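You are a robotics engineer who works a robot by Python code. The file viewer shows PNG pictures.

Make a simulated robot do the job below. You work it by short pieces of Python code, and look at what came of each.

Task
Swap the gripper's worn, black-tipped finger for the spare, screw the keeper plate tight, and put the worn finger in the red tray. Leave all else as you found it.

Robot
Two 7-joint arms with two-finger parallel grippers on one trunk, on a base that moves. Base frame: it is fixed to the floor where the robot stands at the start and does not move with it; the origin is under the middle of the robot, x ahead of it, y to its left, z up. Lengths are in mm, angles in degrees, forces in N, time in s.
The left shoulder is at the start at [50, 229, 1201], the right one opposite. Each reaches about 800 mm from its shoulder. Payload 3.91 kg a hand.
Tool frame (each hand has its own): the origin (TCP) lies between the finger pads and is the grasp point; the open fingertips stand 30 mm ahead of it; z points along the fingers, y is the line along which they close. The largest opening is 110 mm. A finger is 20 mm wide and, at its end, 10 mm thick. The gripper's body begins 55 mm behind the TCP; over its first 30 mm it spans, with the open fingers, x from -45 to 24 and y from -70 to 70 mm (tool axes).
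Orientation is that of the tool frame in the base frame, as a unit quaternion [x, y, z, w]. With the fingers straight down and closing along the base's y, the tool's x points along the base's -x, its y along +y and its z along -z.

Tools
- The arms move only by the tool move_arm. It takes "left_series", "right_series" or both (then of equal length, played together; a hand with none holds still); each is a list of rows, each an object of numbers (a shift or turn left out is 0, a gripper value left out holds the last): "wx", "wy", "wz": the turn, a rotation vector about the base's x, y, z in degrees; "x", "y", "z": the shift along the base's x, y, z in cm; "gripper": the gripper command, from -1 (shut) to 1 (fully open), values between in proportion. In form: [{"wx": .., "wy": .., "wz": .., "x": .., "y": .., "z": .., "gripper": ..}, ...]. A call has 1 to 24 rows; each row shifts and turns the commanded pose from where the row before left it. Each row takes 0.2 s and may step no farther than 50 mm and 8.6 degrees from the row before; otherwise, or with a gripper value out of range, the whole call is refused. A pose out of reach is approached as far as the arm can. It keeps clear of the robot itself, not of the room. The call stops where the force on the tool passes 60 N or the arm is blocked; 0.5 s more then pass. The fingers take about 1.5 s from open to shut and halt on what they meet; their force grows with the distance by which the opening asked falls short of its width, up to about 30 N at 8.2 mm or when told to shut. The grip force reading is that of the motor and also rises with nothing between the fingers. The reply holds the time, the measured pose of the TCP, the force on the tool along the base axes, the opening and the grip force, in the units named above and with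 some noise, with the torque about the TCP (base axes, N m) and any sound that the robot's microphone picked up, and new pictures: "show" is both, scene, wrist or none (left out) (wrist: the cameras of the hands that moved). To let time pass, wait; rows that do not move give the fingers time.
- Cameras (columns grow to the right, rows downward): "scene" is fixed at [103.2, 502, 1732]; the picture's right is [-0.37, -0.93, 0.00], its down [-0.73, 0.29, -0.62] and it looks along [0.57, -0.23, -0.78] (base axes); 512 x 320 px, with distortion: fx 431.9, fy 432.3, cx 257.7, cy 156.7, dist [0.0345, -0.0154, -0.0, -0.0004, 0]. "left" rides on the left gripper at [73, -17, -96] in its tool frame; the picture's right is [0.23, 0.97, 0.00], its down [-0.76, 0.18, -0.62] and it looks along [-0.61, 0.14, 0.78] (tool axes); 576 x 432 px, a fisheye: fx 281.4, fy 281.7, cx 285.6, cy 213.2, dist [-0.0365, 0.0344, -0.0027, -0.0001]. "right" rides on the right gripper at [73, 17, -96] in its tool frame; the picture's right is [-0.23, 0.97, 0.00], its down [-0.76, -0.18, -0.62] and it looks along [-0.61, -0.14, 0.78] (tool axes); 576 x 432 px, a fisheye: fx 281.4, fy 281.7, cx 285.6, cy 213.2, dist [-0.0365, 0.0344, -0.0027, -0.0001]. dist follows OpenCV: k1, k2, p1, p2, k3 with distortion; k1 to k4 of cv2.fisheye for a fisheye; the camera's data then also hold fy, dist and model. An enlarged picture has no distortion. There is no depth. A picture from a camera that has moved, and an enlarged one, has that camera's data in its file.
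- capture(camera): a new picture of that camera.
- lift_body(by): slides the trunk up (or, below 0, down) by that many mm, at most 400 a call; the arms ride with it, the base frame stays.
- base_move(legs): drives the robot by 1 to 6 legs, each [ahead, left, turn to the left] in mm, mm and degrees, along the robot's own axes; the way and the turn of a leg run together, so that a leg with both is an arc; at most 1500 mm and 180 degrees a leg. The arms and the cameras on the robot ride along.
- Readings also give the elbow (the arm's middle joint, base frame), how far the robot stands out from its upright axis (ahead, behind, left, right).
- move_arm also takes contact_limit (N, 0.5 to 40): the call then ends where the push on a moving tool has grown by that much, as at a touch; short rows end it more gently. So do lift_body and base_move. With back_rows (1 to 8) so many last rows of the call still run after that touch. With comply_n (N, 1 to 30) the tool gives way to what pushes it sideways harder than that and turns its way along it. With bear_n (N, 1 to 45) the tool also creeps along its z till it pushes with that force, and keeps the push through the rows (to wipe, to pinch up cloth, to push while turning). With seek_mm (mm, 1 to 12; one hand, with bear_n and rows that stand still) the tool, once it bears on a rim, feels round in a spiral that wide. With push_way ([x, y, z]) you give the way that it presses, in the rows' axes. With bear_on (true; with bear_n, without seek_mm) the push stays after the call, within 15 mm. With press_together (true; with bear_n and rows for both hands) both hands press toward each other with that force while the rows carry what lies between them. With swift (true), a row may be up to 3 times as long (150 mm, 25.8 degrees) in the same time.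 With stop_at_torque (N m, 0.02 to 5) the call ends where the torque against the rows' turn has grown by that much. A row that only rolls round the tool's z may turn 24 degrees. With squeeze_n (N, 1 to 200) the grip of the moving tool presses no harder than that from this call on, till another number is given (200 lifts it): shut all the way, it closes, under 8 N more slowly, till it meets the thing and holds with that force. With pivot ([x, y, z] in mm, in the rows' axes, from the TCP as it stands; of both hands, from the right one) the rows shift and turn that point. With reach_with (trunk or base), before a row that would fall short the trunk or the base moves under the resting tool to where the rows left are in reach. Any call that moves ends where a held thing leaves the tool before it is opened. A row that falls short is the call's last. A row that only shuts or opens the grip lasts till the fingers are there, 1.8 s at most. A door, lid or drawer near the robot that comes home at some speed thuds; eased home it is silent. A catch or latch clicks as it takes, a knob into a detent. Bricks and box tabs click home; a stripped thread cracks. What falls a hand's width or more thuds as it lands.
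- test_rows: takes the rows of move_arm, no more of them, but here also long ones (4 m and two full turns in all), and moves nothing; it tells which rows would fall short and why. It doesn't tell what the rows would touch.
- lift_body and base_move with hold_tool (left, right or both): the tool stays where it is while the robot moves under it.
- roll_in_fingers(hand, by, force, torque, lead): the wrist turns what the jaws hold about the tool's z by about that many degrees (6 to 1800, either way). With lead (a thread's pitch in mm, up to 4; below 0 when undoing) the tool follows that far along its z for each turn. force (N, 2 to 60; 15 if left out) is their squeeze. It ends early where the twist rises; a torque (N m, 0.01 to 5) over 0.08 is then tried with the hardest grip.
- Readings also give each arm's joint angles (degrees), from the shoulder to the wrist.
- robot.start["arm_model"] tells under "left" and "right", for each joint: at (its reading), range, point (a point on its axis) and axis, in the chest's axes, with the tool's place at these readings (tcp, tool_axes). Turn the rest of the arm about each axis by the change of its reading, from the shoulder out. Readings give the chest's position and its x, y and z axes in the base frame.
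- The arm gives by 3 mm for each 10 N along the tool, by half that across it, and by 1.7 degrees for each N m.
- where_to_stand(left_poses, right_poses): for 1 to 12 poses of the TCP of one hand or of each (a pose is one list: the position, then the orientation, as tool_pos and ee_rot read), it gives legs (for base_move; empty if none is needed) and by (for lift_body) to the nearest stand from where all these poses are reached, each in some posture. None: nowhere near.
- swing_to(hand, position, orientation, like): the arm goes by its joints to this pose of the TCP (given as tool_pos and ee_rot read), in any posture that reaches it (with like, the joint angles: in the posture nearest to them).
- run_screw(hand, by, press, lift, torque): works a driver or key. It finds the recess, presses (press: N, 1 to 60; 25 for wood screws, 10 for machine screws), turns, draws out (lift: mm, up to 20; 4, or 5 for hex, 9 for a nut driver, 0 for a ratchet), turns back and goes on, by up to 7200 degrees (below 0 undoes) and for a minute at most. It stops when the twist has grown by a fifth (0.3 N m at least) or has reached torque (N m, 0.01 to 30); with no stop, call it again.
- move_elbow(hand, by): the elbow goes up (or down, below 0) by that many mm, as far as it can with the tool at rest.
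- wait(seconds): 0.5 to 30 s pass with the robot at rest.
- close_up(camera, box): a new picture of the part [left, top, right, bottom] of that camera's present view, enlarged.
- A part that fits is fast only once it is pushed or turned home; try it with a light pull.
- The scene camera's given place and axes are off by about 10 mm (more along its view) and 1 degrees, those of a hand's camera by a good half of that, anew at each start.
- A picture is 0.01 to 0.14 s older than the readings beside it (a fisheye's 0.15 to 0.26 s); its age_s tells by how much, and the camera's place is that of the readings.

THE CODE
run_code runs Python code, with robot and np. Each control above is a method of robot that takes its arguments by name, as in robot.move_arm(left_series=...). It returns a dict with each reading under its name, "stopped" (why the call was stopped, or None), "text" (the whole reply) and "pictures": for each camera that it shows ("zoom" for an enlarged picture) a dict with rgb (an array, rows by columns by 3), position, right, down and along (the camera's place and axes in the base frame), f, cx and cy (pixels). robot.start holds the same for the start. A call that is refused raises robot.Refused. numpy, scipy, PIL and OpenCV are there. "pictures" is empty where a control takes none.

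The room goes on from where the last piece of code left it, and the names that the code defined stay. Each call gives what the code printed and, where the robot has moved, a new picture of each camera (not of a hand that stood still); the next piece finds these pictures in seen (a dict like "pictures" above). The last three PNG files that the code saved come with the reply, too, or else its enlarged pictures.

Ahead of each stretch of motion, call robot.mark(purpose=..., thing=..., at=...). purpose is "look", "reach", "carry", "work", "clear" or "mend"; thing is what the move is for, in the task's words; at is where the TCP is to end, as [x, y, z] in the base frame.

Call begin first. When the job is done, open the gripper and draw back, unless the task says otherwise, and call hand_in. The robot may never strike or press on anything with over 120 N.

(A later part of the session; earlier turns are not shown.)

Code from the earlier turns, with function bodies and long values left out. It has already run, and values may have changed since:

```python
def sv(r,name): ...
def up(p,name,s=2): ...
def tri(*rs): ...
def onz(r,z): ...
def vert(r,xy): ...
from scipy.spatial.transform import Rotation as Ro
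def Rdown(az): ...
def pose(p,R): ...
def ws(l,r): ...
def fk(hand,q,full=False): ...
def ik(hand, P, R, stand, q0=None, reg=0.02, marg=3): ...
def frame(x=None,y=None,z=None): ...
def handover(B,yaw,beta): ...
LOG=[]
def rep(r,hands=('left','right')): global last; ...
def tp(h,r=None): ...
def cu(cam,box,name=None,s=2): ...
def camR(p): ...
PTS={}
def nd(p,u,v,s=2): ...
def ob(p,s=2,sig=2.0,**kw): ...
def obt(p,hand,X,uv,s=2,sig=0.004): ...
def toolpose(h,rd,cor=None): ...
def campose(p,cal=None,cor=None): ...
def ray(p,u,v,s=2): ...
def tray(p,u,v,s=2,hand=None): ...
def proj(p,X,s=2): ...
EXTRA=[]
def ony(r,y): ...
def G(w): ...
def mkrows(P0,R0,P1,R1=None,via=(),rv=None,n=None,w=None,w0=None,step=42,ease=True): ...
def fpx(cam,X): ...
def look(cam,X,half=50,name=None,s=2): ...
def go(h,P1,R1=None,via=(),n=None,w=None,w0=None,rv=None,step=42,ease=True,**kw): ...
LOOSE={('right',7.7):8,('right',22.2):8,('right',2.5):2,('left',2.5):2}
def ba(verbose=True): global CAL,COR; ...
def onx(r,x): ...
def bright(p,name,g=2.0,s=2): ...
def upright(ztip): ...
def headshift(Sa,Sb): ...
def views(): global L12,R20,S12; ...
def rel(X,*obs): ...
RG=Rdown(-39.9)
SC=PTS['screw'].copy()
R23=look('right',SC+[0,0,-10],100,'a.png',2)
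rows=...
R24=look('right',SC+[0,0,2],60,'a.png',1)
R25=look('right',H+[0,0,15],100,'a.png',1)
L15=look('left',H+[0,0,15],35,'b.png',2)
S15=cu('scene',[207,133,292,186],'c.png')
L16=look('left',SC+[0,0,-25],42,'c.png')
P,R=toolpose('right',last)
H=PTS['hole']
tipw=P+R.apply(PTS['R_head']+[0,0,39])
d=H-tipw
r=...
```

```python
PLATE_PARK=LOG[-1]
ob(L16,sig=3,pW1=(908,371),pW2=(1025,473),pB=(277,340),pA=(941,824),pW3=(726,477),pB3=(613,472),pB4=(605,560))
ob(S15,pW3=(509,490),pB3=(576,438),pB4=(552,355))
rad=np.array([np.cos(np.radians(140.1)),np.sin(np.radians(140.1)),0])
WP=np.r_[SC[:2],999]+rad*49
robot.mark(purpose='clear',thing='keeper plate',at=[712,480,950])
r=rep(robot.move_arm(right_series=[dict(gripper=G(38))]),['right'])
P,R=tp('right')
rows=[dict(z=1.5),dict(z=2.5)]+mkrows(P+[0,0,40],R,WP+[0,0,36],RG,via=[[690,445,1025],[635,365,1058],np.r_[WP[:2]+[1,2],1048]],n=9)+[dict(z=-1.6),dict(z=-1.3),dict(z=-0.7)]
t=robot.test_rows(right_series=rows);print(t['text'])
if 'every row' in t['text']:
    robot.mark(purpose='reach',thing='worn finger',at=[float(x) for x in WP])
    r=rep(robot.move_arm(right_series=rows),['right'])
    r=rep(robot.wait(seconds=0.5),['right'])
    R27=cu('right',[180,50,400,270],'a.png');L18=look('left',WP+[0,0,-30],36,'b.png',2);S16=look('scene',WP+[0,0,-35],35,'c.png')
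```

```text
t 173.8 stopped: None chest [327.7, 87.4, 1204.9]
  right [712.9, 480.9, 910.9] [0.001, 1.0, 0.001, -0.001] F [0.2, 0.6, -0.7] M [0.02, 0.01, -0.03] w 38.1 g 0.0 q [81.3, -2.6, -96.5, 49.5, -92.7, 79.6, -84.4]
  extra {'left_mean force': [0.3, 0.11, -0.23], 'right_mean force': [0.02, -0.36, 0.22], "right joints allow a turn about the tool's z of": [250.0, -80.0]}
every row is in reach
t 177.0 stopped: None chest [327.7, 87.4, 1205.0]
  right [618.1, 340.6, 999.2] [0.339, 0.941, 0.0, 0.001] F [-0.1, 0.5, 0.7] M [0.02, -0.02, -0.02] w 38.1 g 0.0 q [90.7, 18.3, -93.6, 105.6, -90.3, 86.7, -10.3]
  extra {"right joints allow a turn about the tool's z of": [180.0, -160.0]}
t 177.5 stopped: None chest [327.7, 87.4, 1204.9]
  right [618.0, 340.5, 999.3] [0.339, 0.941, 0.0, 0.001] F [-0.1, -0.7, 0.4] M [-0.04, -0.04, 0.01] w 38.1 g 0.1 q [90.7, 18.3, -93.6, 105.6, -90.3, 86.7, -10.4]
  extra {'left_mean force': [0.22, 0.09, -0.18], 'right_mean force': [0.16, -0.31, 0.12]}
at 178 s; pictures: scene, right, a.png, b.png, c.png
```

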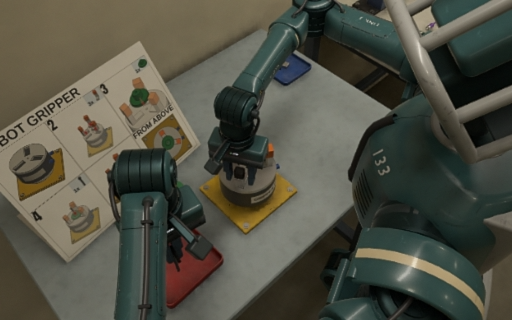

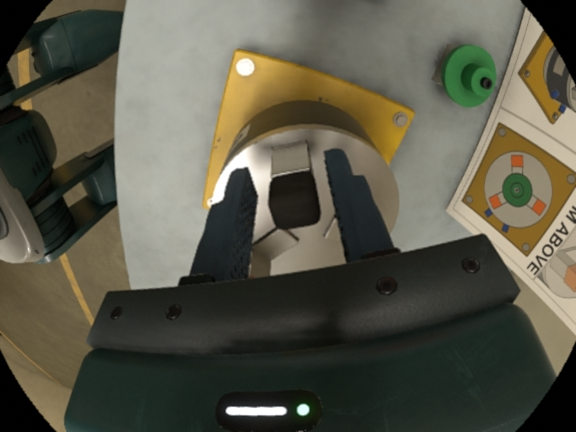

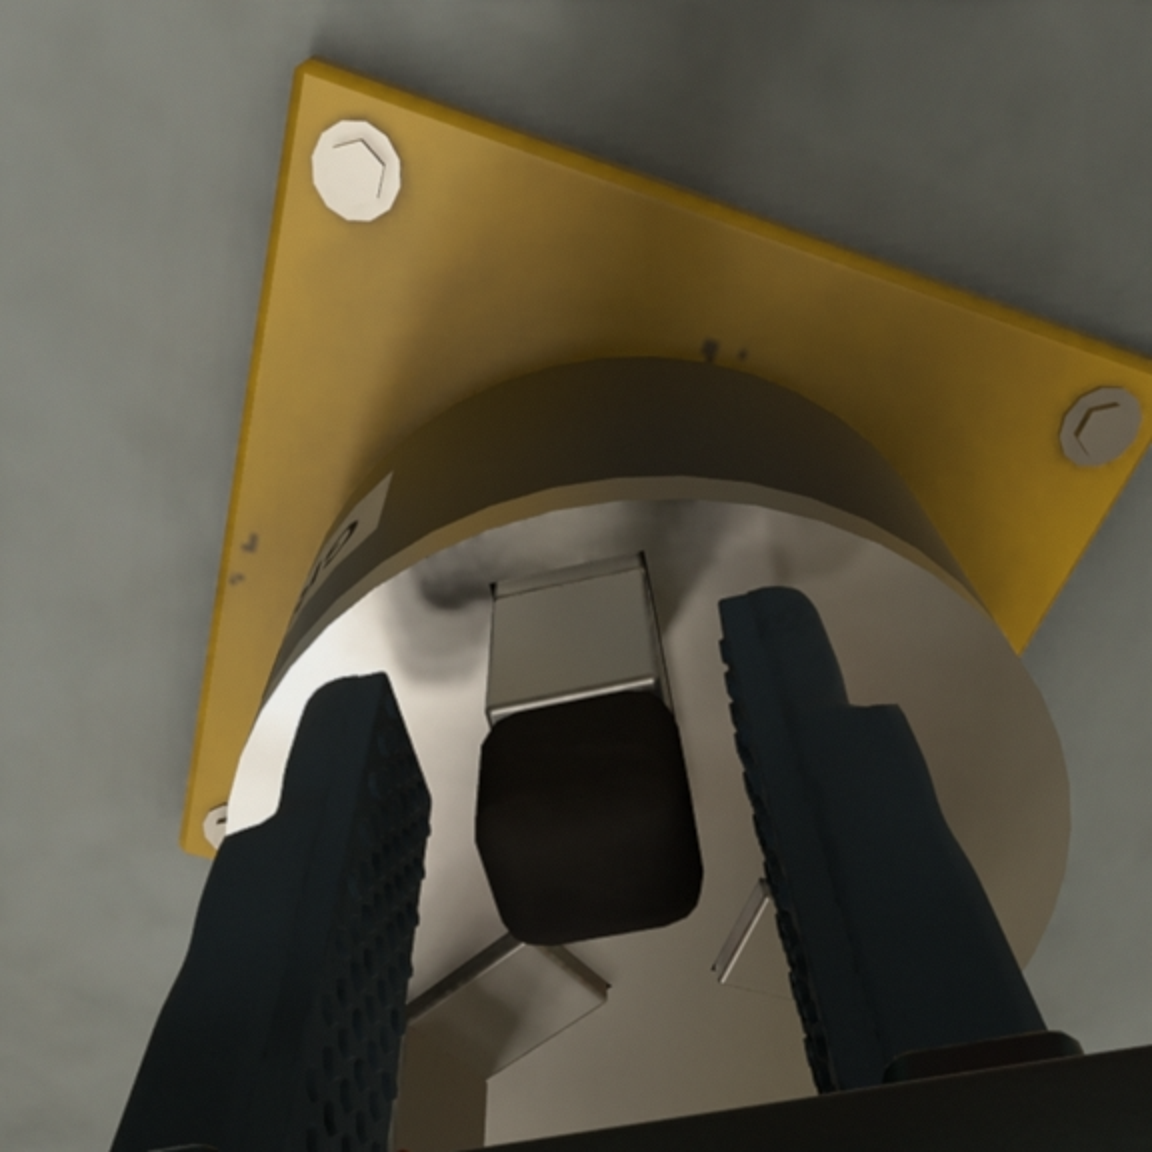

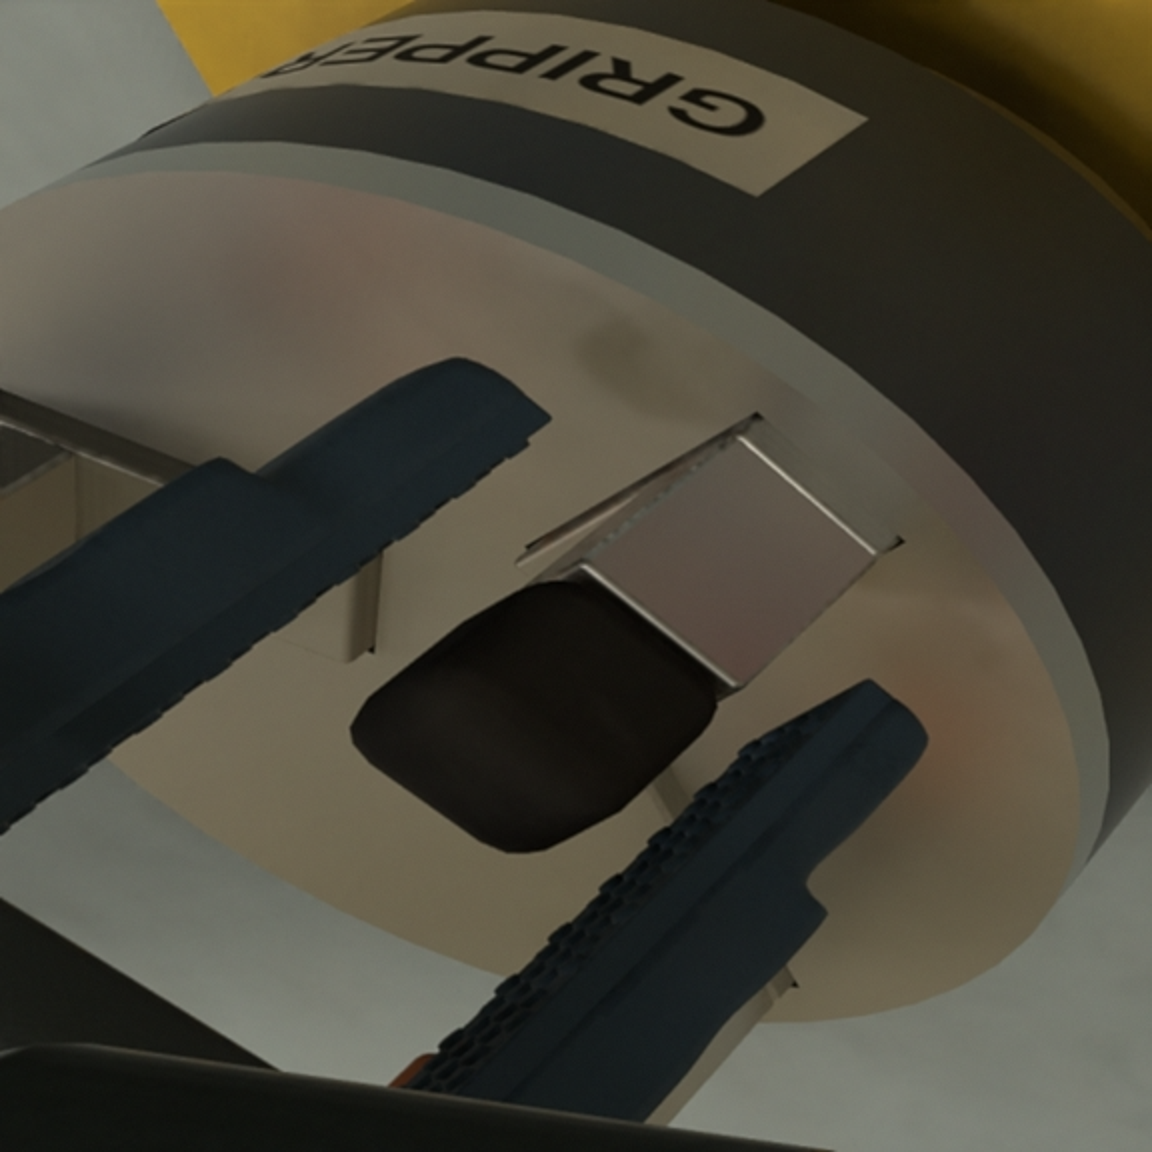

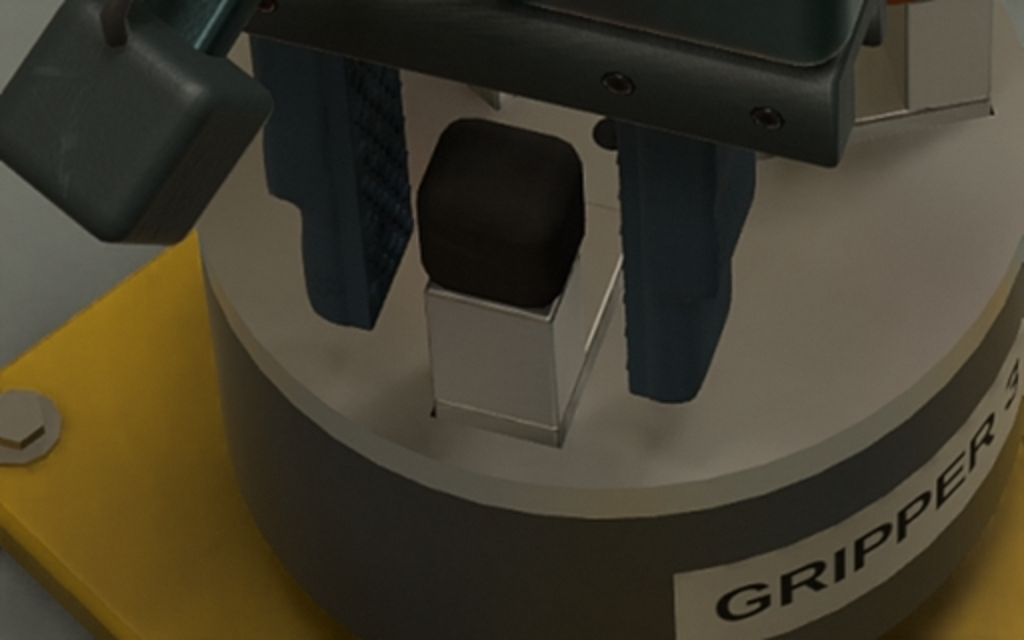

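```python
ob(R27,pW1=(489,583),pW2=(644,550),bFL=(356,171),bBL=(1101,426),pB4=(611,987))
ob(L18,sig=3,pW1=(758,412),pW2=(905,541),pW3=(526,547),pB4=(375,653))
ob(S16,pW2=(429,416),pB=(995,115))
EXTRA.append(lambda p:[(p[a][2]-p['pW1'][2])/0.2 for a in ('pW3','pB3','pB4')])
ba(['pW1','pW2','pW3','screw','pB3','pB4'])
P,R=toolpose('right',last)
for n in ('pW1','pW2','pW3'): print(n,R.inv().apply(PTS[n]-P).round(2))
dy=R.inv().apply((PTS['pW1']+PTS['pW2'])/2-P)[1];d=R.apply([0,dy,0])
r=rep(robot.move_arm(right_series=[dict(x=float(d[0]/10),y=float(d[1]/10),gripper=G(28)),dict(gripper=-1)]),['right'])
WORN_PICK=LOG[-1]
R28=cu('right',[240,115,340,215],'a.png')
robot.mark(purpose='carry',thing='worn finger',at=[830,215,911])
r=rep(robot.move_arm(right_series=[dict(z=0.4)]*4,contact_limit=15),['right'])
L19=look('left',WP+[0,0,-30],36,'b.png',1);S17=look('scene',WP+[0,0,-35],35,'c.png')
```

```text
scene [ 2.8 10.1 -4.1 -0.5  4.7 20.6] +- [1.8 1.8 2.  2.1 1.7 1.5]
left [-10.    1.8   9.5  -2.4  12.1  -1.9] +- [0.4 0.4 0.5 1.8 1.6 1.5]
right [-0.2 -2.3 -1.5  5.1  0.4 -0.7] +- [0.4 0.4 0.5 1.6 1.4 1.5]
rms 0.56 []
pB3 [644.5 297.1 948.3] [0.5 0.5 0.5]
pB4 [664.4 293.5 948.3] [0.5 0.4 0.5]
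pW1 [605.9 340.1 948.3] [0.3 0.3 0.5]
pW2 [619.1 355.9 948.3] [0.4 0.3 0.5]
pW3 [638.4 313.1 948.3] [0.5 0.4 0.5]
screw [656.9 310.8 983.2] [0.3 0.3 0.4]
('left', 177.5) [ 0.  -0.3  0.2 -0.7 -0.3 -0.4]
('right', 177.5) [-0.2  0.9 -0.4  0.6  0.3  0.2]
pW1 [ 8.38 -8.56 50.58]
pW2 [ 8.33 12.   50.63]
pW3 [-33.91  -8.67  50.63]
t 178.2 stopped: None chest [327.6, 87.4, 1204.9]
  right [618.4, 342.3, 999.9] [0.339, 0.941, 0.0, 0.001] F [-0.1, -0.1, 0.1] M [-0.01, -0.04, -0.01] w 21.5 g 29.8 q [90.7, 18.4, -93.5, 105.3, -90.3, 86.7, -10.8]
  extra {"right joints allow a turn about the tool's z of": [180.0, -160.0]}
t 179.4 stopped: None chest [327.7, 87.4, 1204.9]
  right [619.4, 341.7, 1014.7] [0.339, 0.941, 0.001, 0.0] F [-0.1, 1.3, -0.6] M [-0.01, 0.0, 0.01] w 21.4 g 30.1 q [92.1, 18.4, -92.2, 105.4, -88.5, 88.1, -10.8]
  extra {"right joints allow a turn about the tool's z of": [180.0, -160.0]}
at 179 s; pictures: scene, right, a.png, b.png, c.png
```

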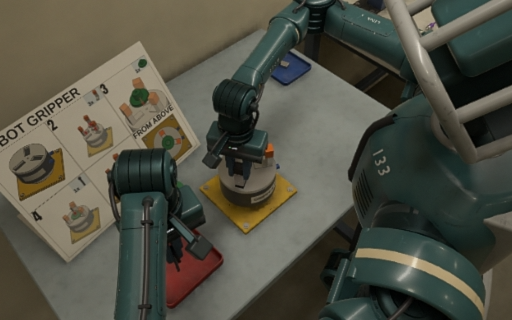

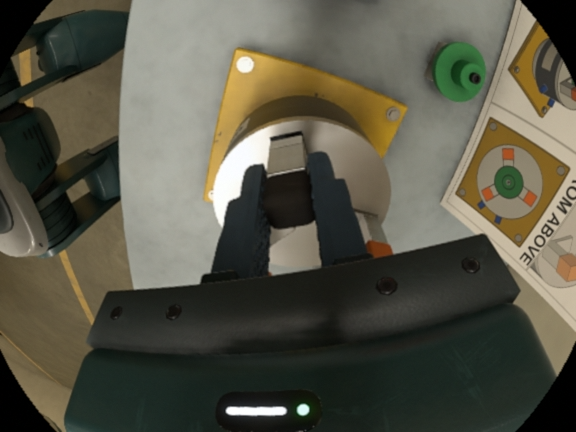

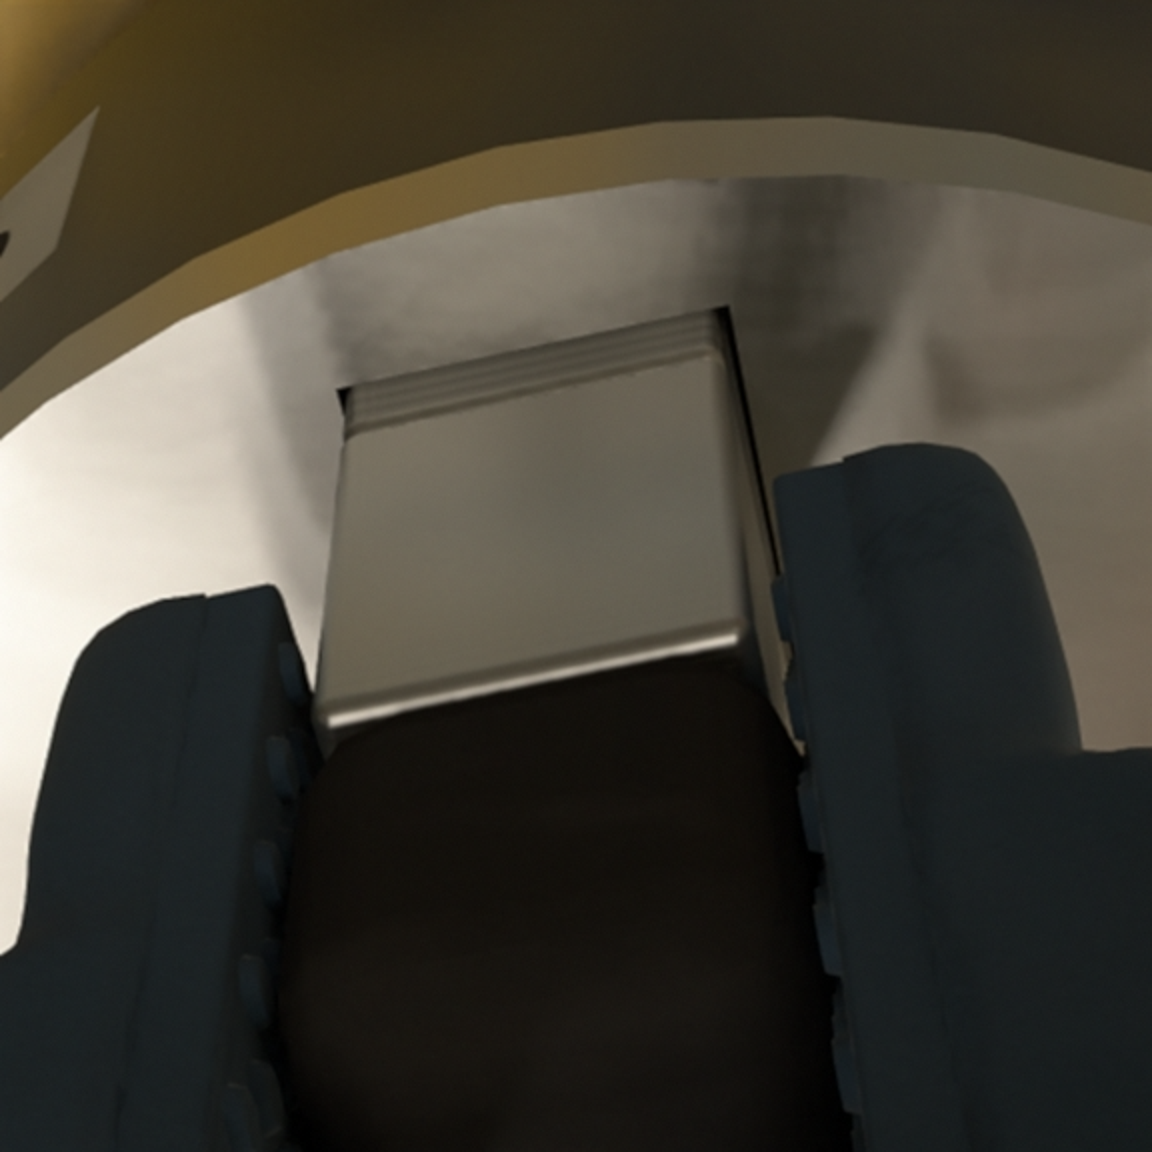

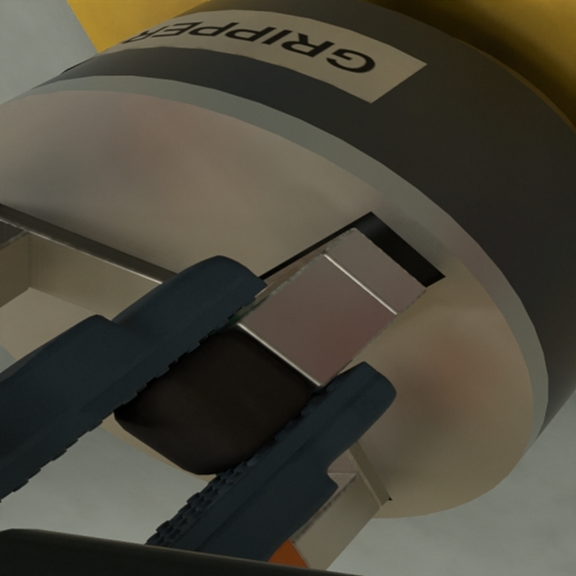

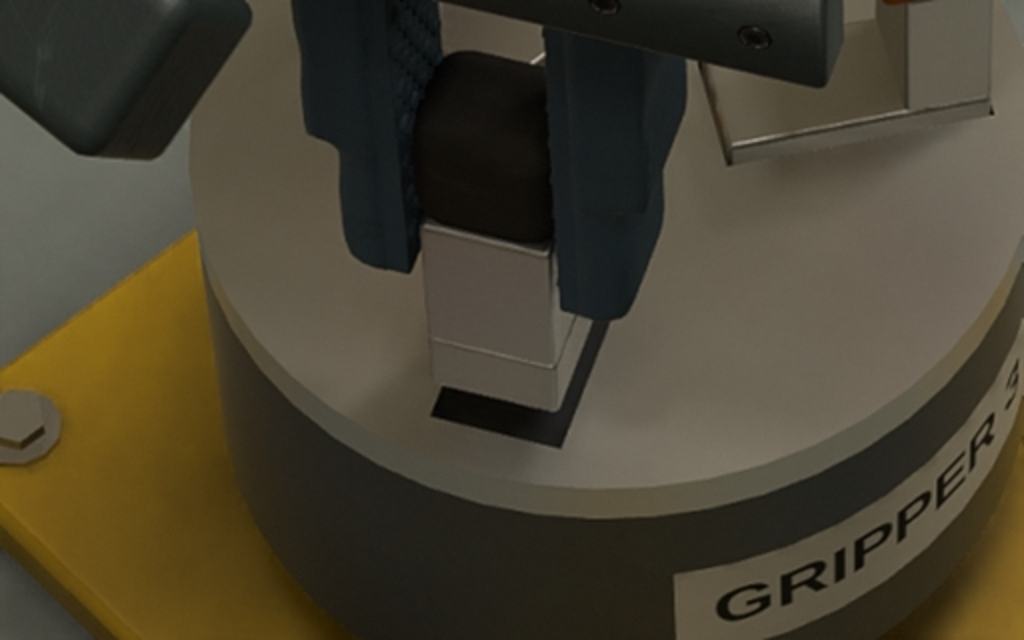

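```python
P,R=tp('right')
rows=[dict(z=2),dict(z=3)]+mkrows(P+[0,0,50],R,[830,215,917],Rdown(-90),via=[[640,330,1084],[730,275,1082],[805,230,1020],[828,216,950]],n=11)
t=robot.test_rows(right_series=rows);print(t['text'])
if 'every row' in t['text']:
    r=rep(robot.move_arm(right_series=rows),['right'])
    if r['stopped'] is None:
        r=rep(robot.move_arm(right_series=[dict(z=-0.15)]*10,contact_limit=4),['right'])
S18=cu('scene',[207,143,292,196],'a.png');S19=look('scene',[830,215,880],35,'b.png');L20=look('left',WP+[0,0,-50],25,'c.png',1)
```

```text
every row is in reach
t 182.5 stopped: None chest [329.5, 87.4, 1202.7]
  right [829.0, 215.3, 916.5] [0.708, 0.707, -0.001, -0.002] F [-0.1, -0.3, 0.4] M [0.05, -0.01, 0.03] w 21.4 g 29.6 q [82.7, 51.7, -98.0, 101.3, -97.0, 77.4, 3.5]
  extra {"right joints allow a turn about the tool's z of": [170.0, -170.0]}
t 184.6 stopped: stopped in row 8 (right hand): the force on the tool changed by as much as was asked; the commanded pose now lies on the row's line, as far along as the tool got chest [329.4, 87.4, 1202.6]
  right [830.6, 216.7, 908.1] [0.707, 0.707, -0.001, -0.002] F [0.2, 0.0, 0.7] M [-0.03, 0.0, -0.02] w 21.4 g 29.8 q [81.8, 51.2, -98.2, 100.5, -97.6, 76.6, 3.2]
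  extra {"right joints allow a turn about the tool's z of": [170.0, -170.0], 'stopped in row 8 (right hand)': "the force on the tool changed by as much as was asked; the commanded pose now lies on the row's line, as far along as the tool got"}
at 185 s; pictures: scene, right, a.png, b.png, c.png
```

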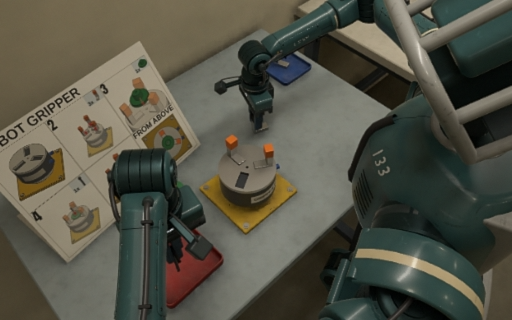

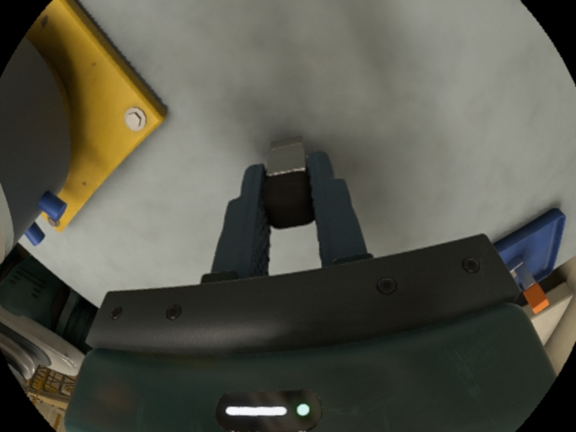

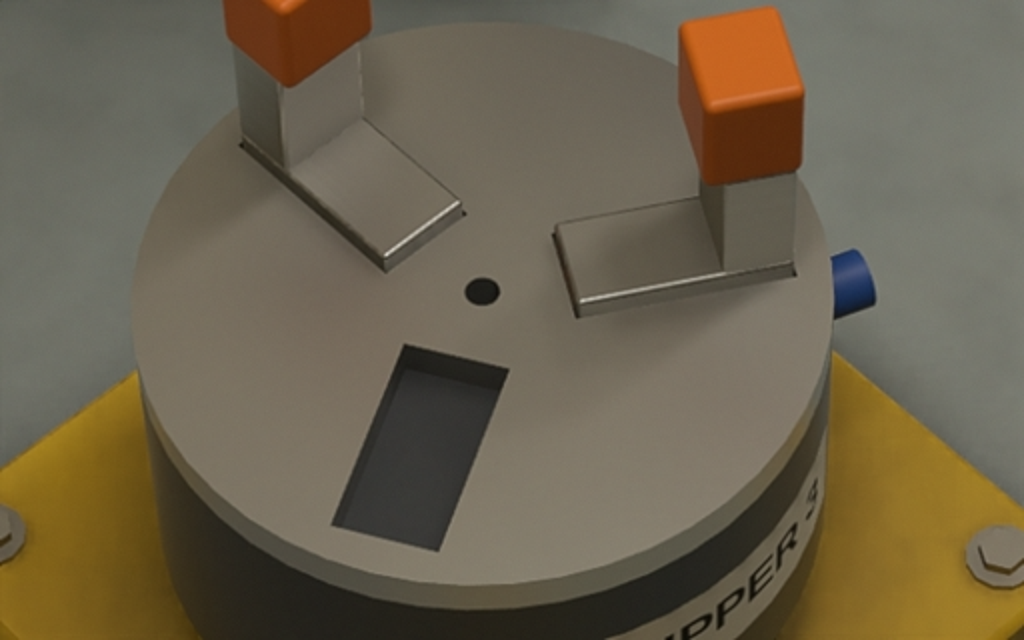

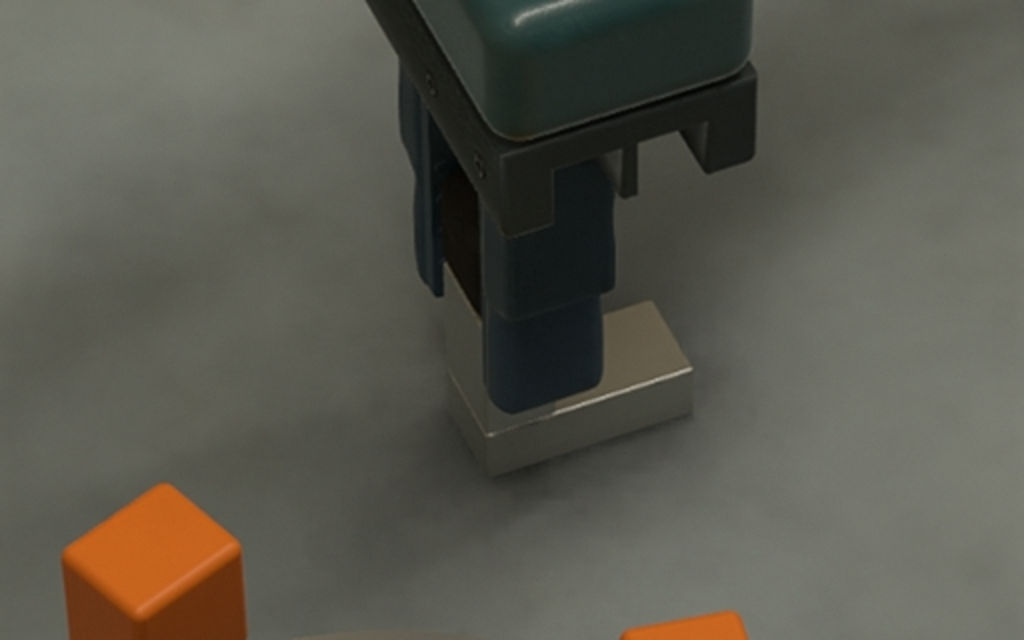

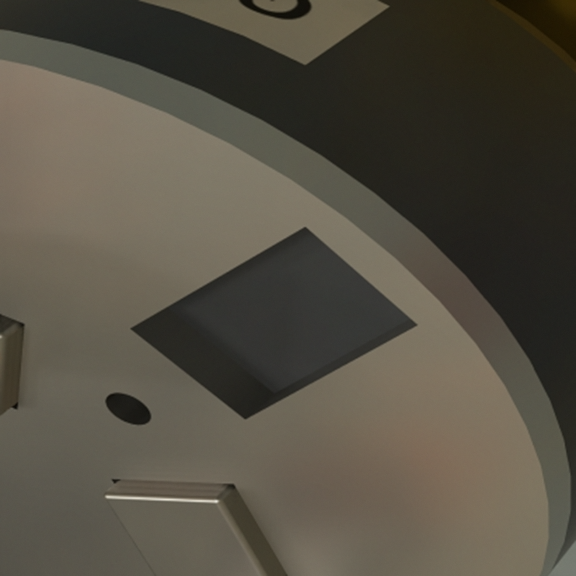

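```python
WORN_PARK=LOG[-1]
ob(S18,pW1=(439,550),pW2=(331,524),pW3=(509,369),pW4=(405,345),th=(482,291))
ob(L20,1,1.5,pW1=(305,227),pW2=(418,325),pW3=(131,328),pW4=(245,419),th=(128.5,409))
ba(['pW1','pW2','pW3','pW4','th','screw','heel','toe1','toe2'])
a=np.degrees(np.arctan2(*(PTS['heel']-PTS['toe1'])[[1,0]]));print('spare az',a,'pocket az',np.degrees(np.arctan2(*(PTS['pW1']+PTS['pW2']-PTS['pW3']-PTS['pW4'])[[1,0]])))
RS=Rdown(a+180);SP=PTS['heel']+RS.apply([-7.7,9.6,0]);SP[2]=912;print(SP)
robot.mark(purpose='clear',thing='worn finger',at=[830,217,955])
r=rep(robot.move_arm(right_series=[dict(gripper=G(38))]),['right'])
P,R=tp('right')
rows=[dict(z=1.5),dict(z=2.5)]+mkrows(P+[0,0,40],R,SP+[0,0,36],RS,via=[[850,202,968],np.r_[SP[:2]+[-15,11],966]],n=9)+[dict(z=-1.6),dict(z=-1.1),dict(z=-0.5)]
t=robot.test_rows(right_series=rows);print(t['text'])
if 'every row' in t['text']:
    robot.mark(purpose='reach',thing='spare finger',at=[float(x) for x in SP])
    r=rep(robot.move_arm(right_series=rows),['right'])
    r=rep(robot.wait(seconds=0.5),['right'])
    R29=cu('right',[225,115,355,245],'a.png');S20=look('scene',SP+[0,0,-35],28,'c.png')
```

```text
scene [ 2.5 10.3 -4.1 -0.2  4.8 20.7] +- [1.8 1.7 2.  2.1 1.7 1.5]
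left [-10.    1.8   9.4  -2.4  11.9  -1.9] +- [0.4 0.4 0.5 1.8 1.5 1.4]
right [-0.2 -2.3 -1.5  5.1  0.4 -0.7] +- [0.4 0.4 0.5 1.6 1.4 1.5]
rms 0.55 []
heel [1051.5   61.   866.5] [0.8 0.7 1.1]
pW1 [605.9 340.1 948.3] [0.3 0.3 0.4]
pW2 [619.1 356.  948.3] [0.3 0.3 0.5]
pW3 [638.4 313.  948.3] [0.4 0.4 0.5]
pW4 [651.  329.  948.9] [1.2 0.7 1.3]
screw [656.9 310.8 983.2] [0.3 0.3 0.4]
th [656.9 310.9 948.6] [1.1 0.7 1.3]
toe1 [1020.6   34.8  866.5] [0.8 0.7 1.1]
toe2 [1032.5   20.5  866.5] [1.1 0.9 1.1]
('left', 184.6) [ 0.  -0.3  0.1 -0.6 -0.2 -0.3]
spare az 40.25665562128311 pocket az 139.93830977957387
[1051.85446472   48.68427255  912.        ]
t 185.2 stopped: None chest [329.5, 87.4, 1202.6]
  right [830.6, 216.7, 908.0] [0.707, 0.707, -0.001, -0.002] F [0.1, -0.1, -0.9] M [0.02, -0.01, -0.02] w 38.7 g 0.0 q [81.8, 51.2, -98.2, 100.5, -97.6, 76.6, 3.2]
  extra {'left_mean force': [0.03, 0.2, -0.44], 'right_mean force': [0.11, -0.31, 0.55], "right joints allow a turn about the tool's z of": [170.0, -170.0]}
every row is in reach
t 188.4 stopped: None chest [329.5, 87.4, 1202.5]
  right [1051.0, 48.8, 917.3] [0.939, 0.343, -0.002, -0.001] F [0.5, -0.6, 0.4] M [0.01, 0.01, 0.0] w 38.7 g 0.1 q [80.4, 61.4, -94.1, 60.0, -87.5, 77.0, 1.0]
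  extra {"right joints allow a turn about the tool's z of": [170.0, -170.0]}
t 188.9 stopped: None chest [329.5, 87.4, 1202.5]
  right [1051.9, 49.4, 916.7] [0.939, 0.343, -0.002, -0.001] F [0.1, 0.1, 0.1] M [0.02, -0.01, 0.01] w 38.7 g 0.0 q [80.4, 61.2, -94.1, 59.8, -87.5, 76.9, 1.0]
  extra {'left_mean force': [0.11, 0.06, -0.33], 'right_mean force': [0.11, 0.1, 0.32]}
at 189 s; pictures: scene, right, a.png, c.png
```

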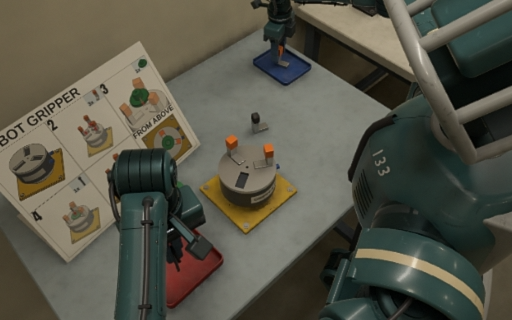

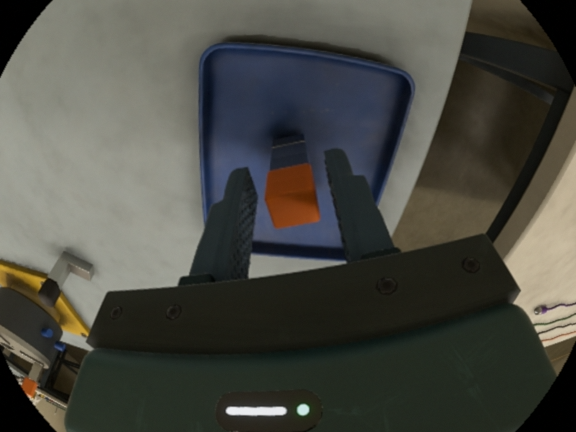

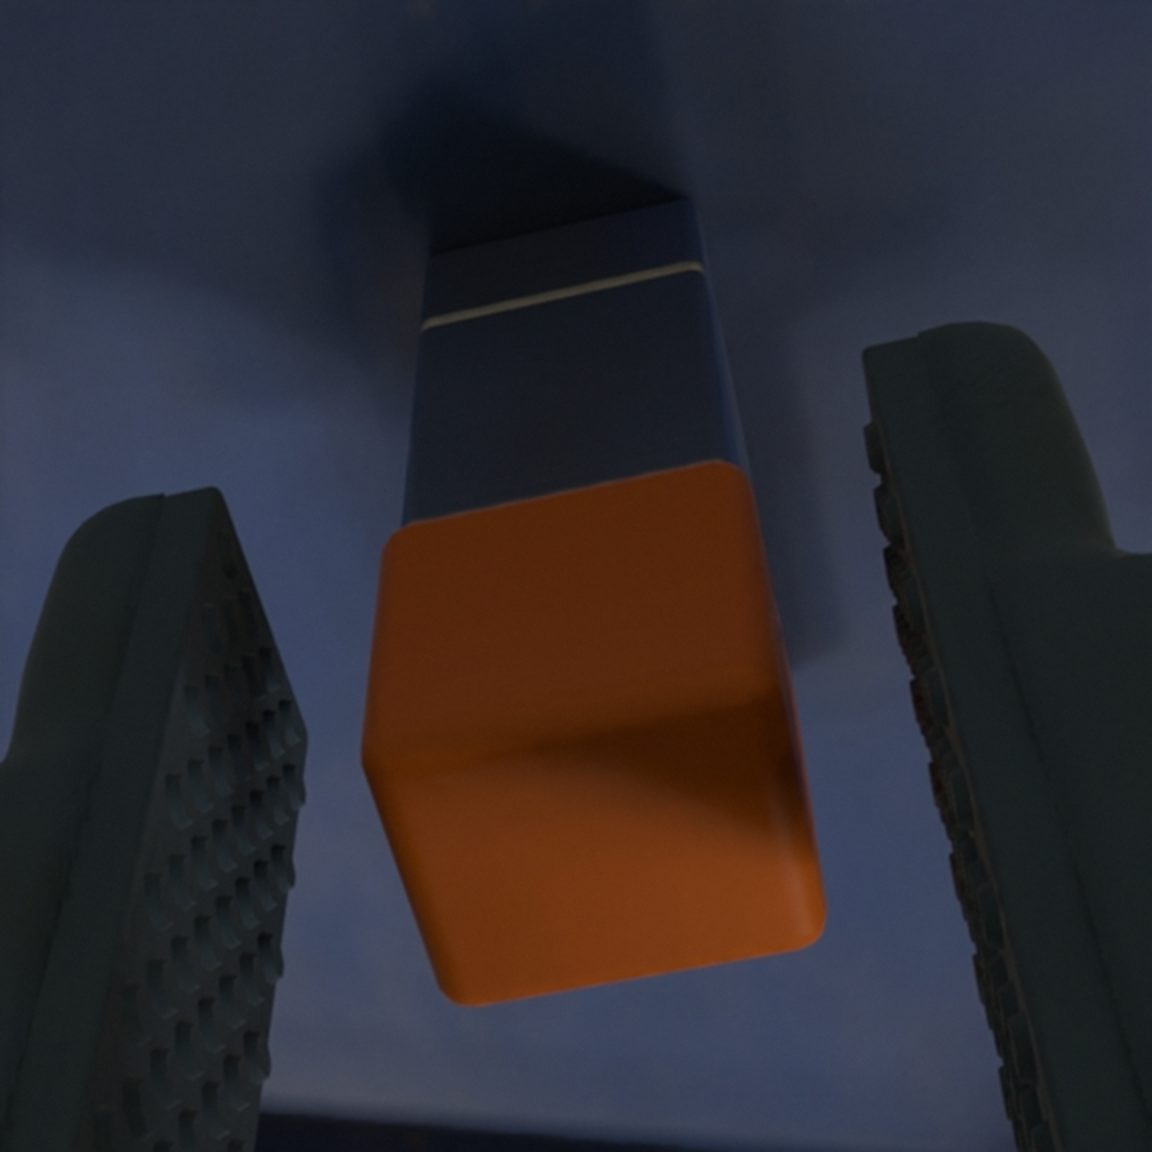

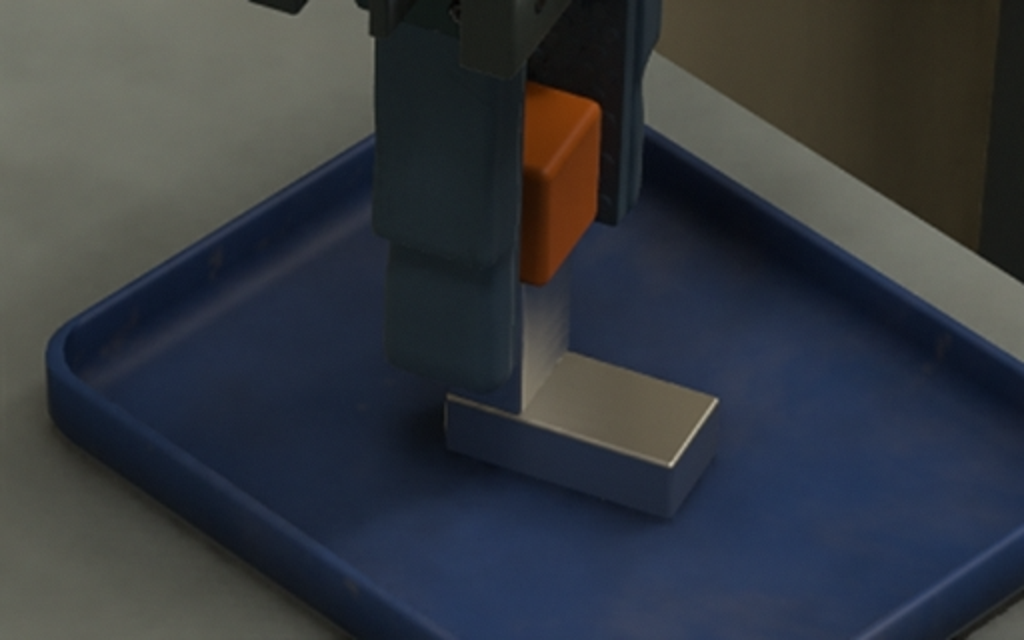

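```python
ob(R29,sig=3,heel=(423,326))
r=rep(robot.move_arm(right_series=[dict(gripper=-1)]),['right'])
SPARE_PICK=LOG[-1]
R30=cu('right',[240,115,340,215])
P,R=tp('right');Rp=Ro.from_euler('z',140.0-(np.degrees(np.arctan2(*R.apply([1,0,0])[[1,0]]))),degrees=True)*R
hc=(onz(tray(R29,423,326),50.5)+onz(tray(R29,702,265),50.5))/2;print('heel centre',hc)
pc=(PTS['pW1']+PTS['pW2'])/2
tg=pc+[0,0,5.5]-Rp.apply([hc[0]+0.5,0,62.3])
rows=[dict(z=0.8),dict(z=2.2)]+mkrows(P+[0,0,30],R,tg+[0,0,45],Rp,via=[[1020,72,1010],[860,178,1085],[660,313,1095],np.r_[tg[:2]+[6,-4],1080]],n=16)+[dict(z=-2),dict(z=-1.5),dict(z=-0.7),dict(z=-0.3)]
t=robot.test_rows(right_series=rows);print(t['text'],tg)
if 'every row' in t['text'] and r['right_gripper_width']>15:
    robot.mark(purpose='carry',thing='spare finger',at=[float(tg[0]),float(tg[1]),1003])
    r=rep(robot.move_arm(right_series=rows),['right'])
    r=rep(robot.wait(seconds=0.5))
def pviews():
    global R31,L21,S21
    R31=cu('right',[255,110,320,175],'a.png');L21=look('left',pc+[8,-6,8],20,'b.png',2);S21=look('scene',pc+[8,-6,5],16,'c.png')
pviews()
```

```text
t 189.6 stopped: None chest [329.5, 87.4, 1202.5]
  right [1051.9, 49.5, 916.7] [0.939, 0.343, -0.002, -0.001] F [-0.1, -0.3, -0.5] M [0.01, -0.01, 0.0] w 21.4 g 30.1 q [80.4, 61.2, -94.1, 59.8, -87.5, 76.9, 1.0]
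  extra {'left_mean force': [0.12, 0.18, -0.42], 'right_mean force': [-0.2, -0.16, -0.01], "right joints allow a turn about the tool's z of": [170.0, -170.0]}
heel centre [ 7.7   1.25 50.5 ]
every row is in reach [ 618.76693048  343.07300339 1016.10521916]
t 194.3 stopped: None chest [329.5, 87.5, 1202.2]
  right [619.2, 341.9, 1016.4] [0.342, 0.94, -0.002, 0.002] F [-0.2, -0.5, -0.5] M [0.0, 0.0, 0.03] w 21.4 g 29.9 q [92.6, 18.3, -92.0, 105.4, -88.0, 88.6, -10.1]
  extra {"right joints allow a turn about the tool's z of": [180.0, -160.0]}
t 194.8 stopped: None chest [329.5, 87.5, 1202.2]
  left [439.2, 522.0, 1122.6] [-0.089, 0.996, 0.004, 0.002] F [0.2, -0.9, -0.5] M [0.01, -0.01, 0.02] w 4.5 g 30.5 q [97.4, 60.1, -76.5, 119.4, 102.8, -105.2, 29.0]
  right [619.1, 341.9, 1016.5] [0.342, 0.94, -0.002, 0.002] F [0.2, -0.4, -0.1] M [0.02, -0.01, 0.0] w 21.4 g 30.5 q [92.6, 18.3, -92.0, 105.4, -87.9, 88.6, -10.1]
  extra {'left_mean force': [-0.09, 0.09, -0.13], 'right_mean force': [0.23, 0.2, -0.77]}
at 195 s; pictures: scene, right, a.png, b.png, c.png
```

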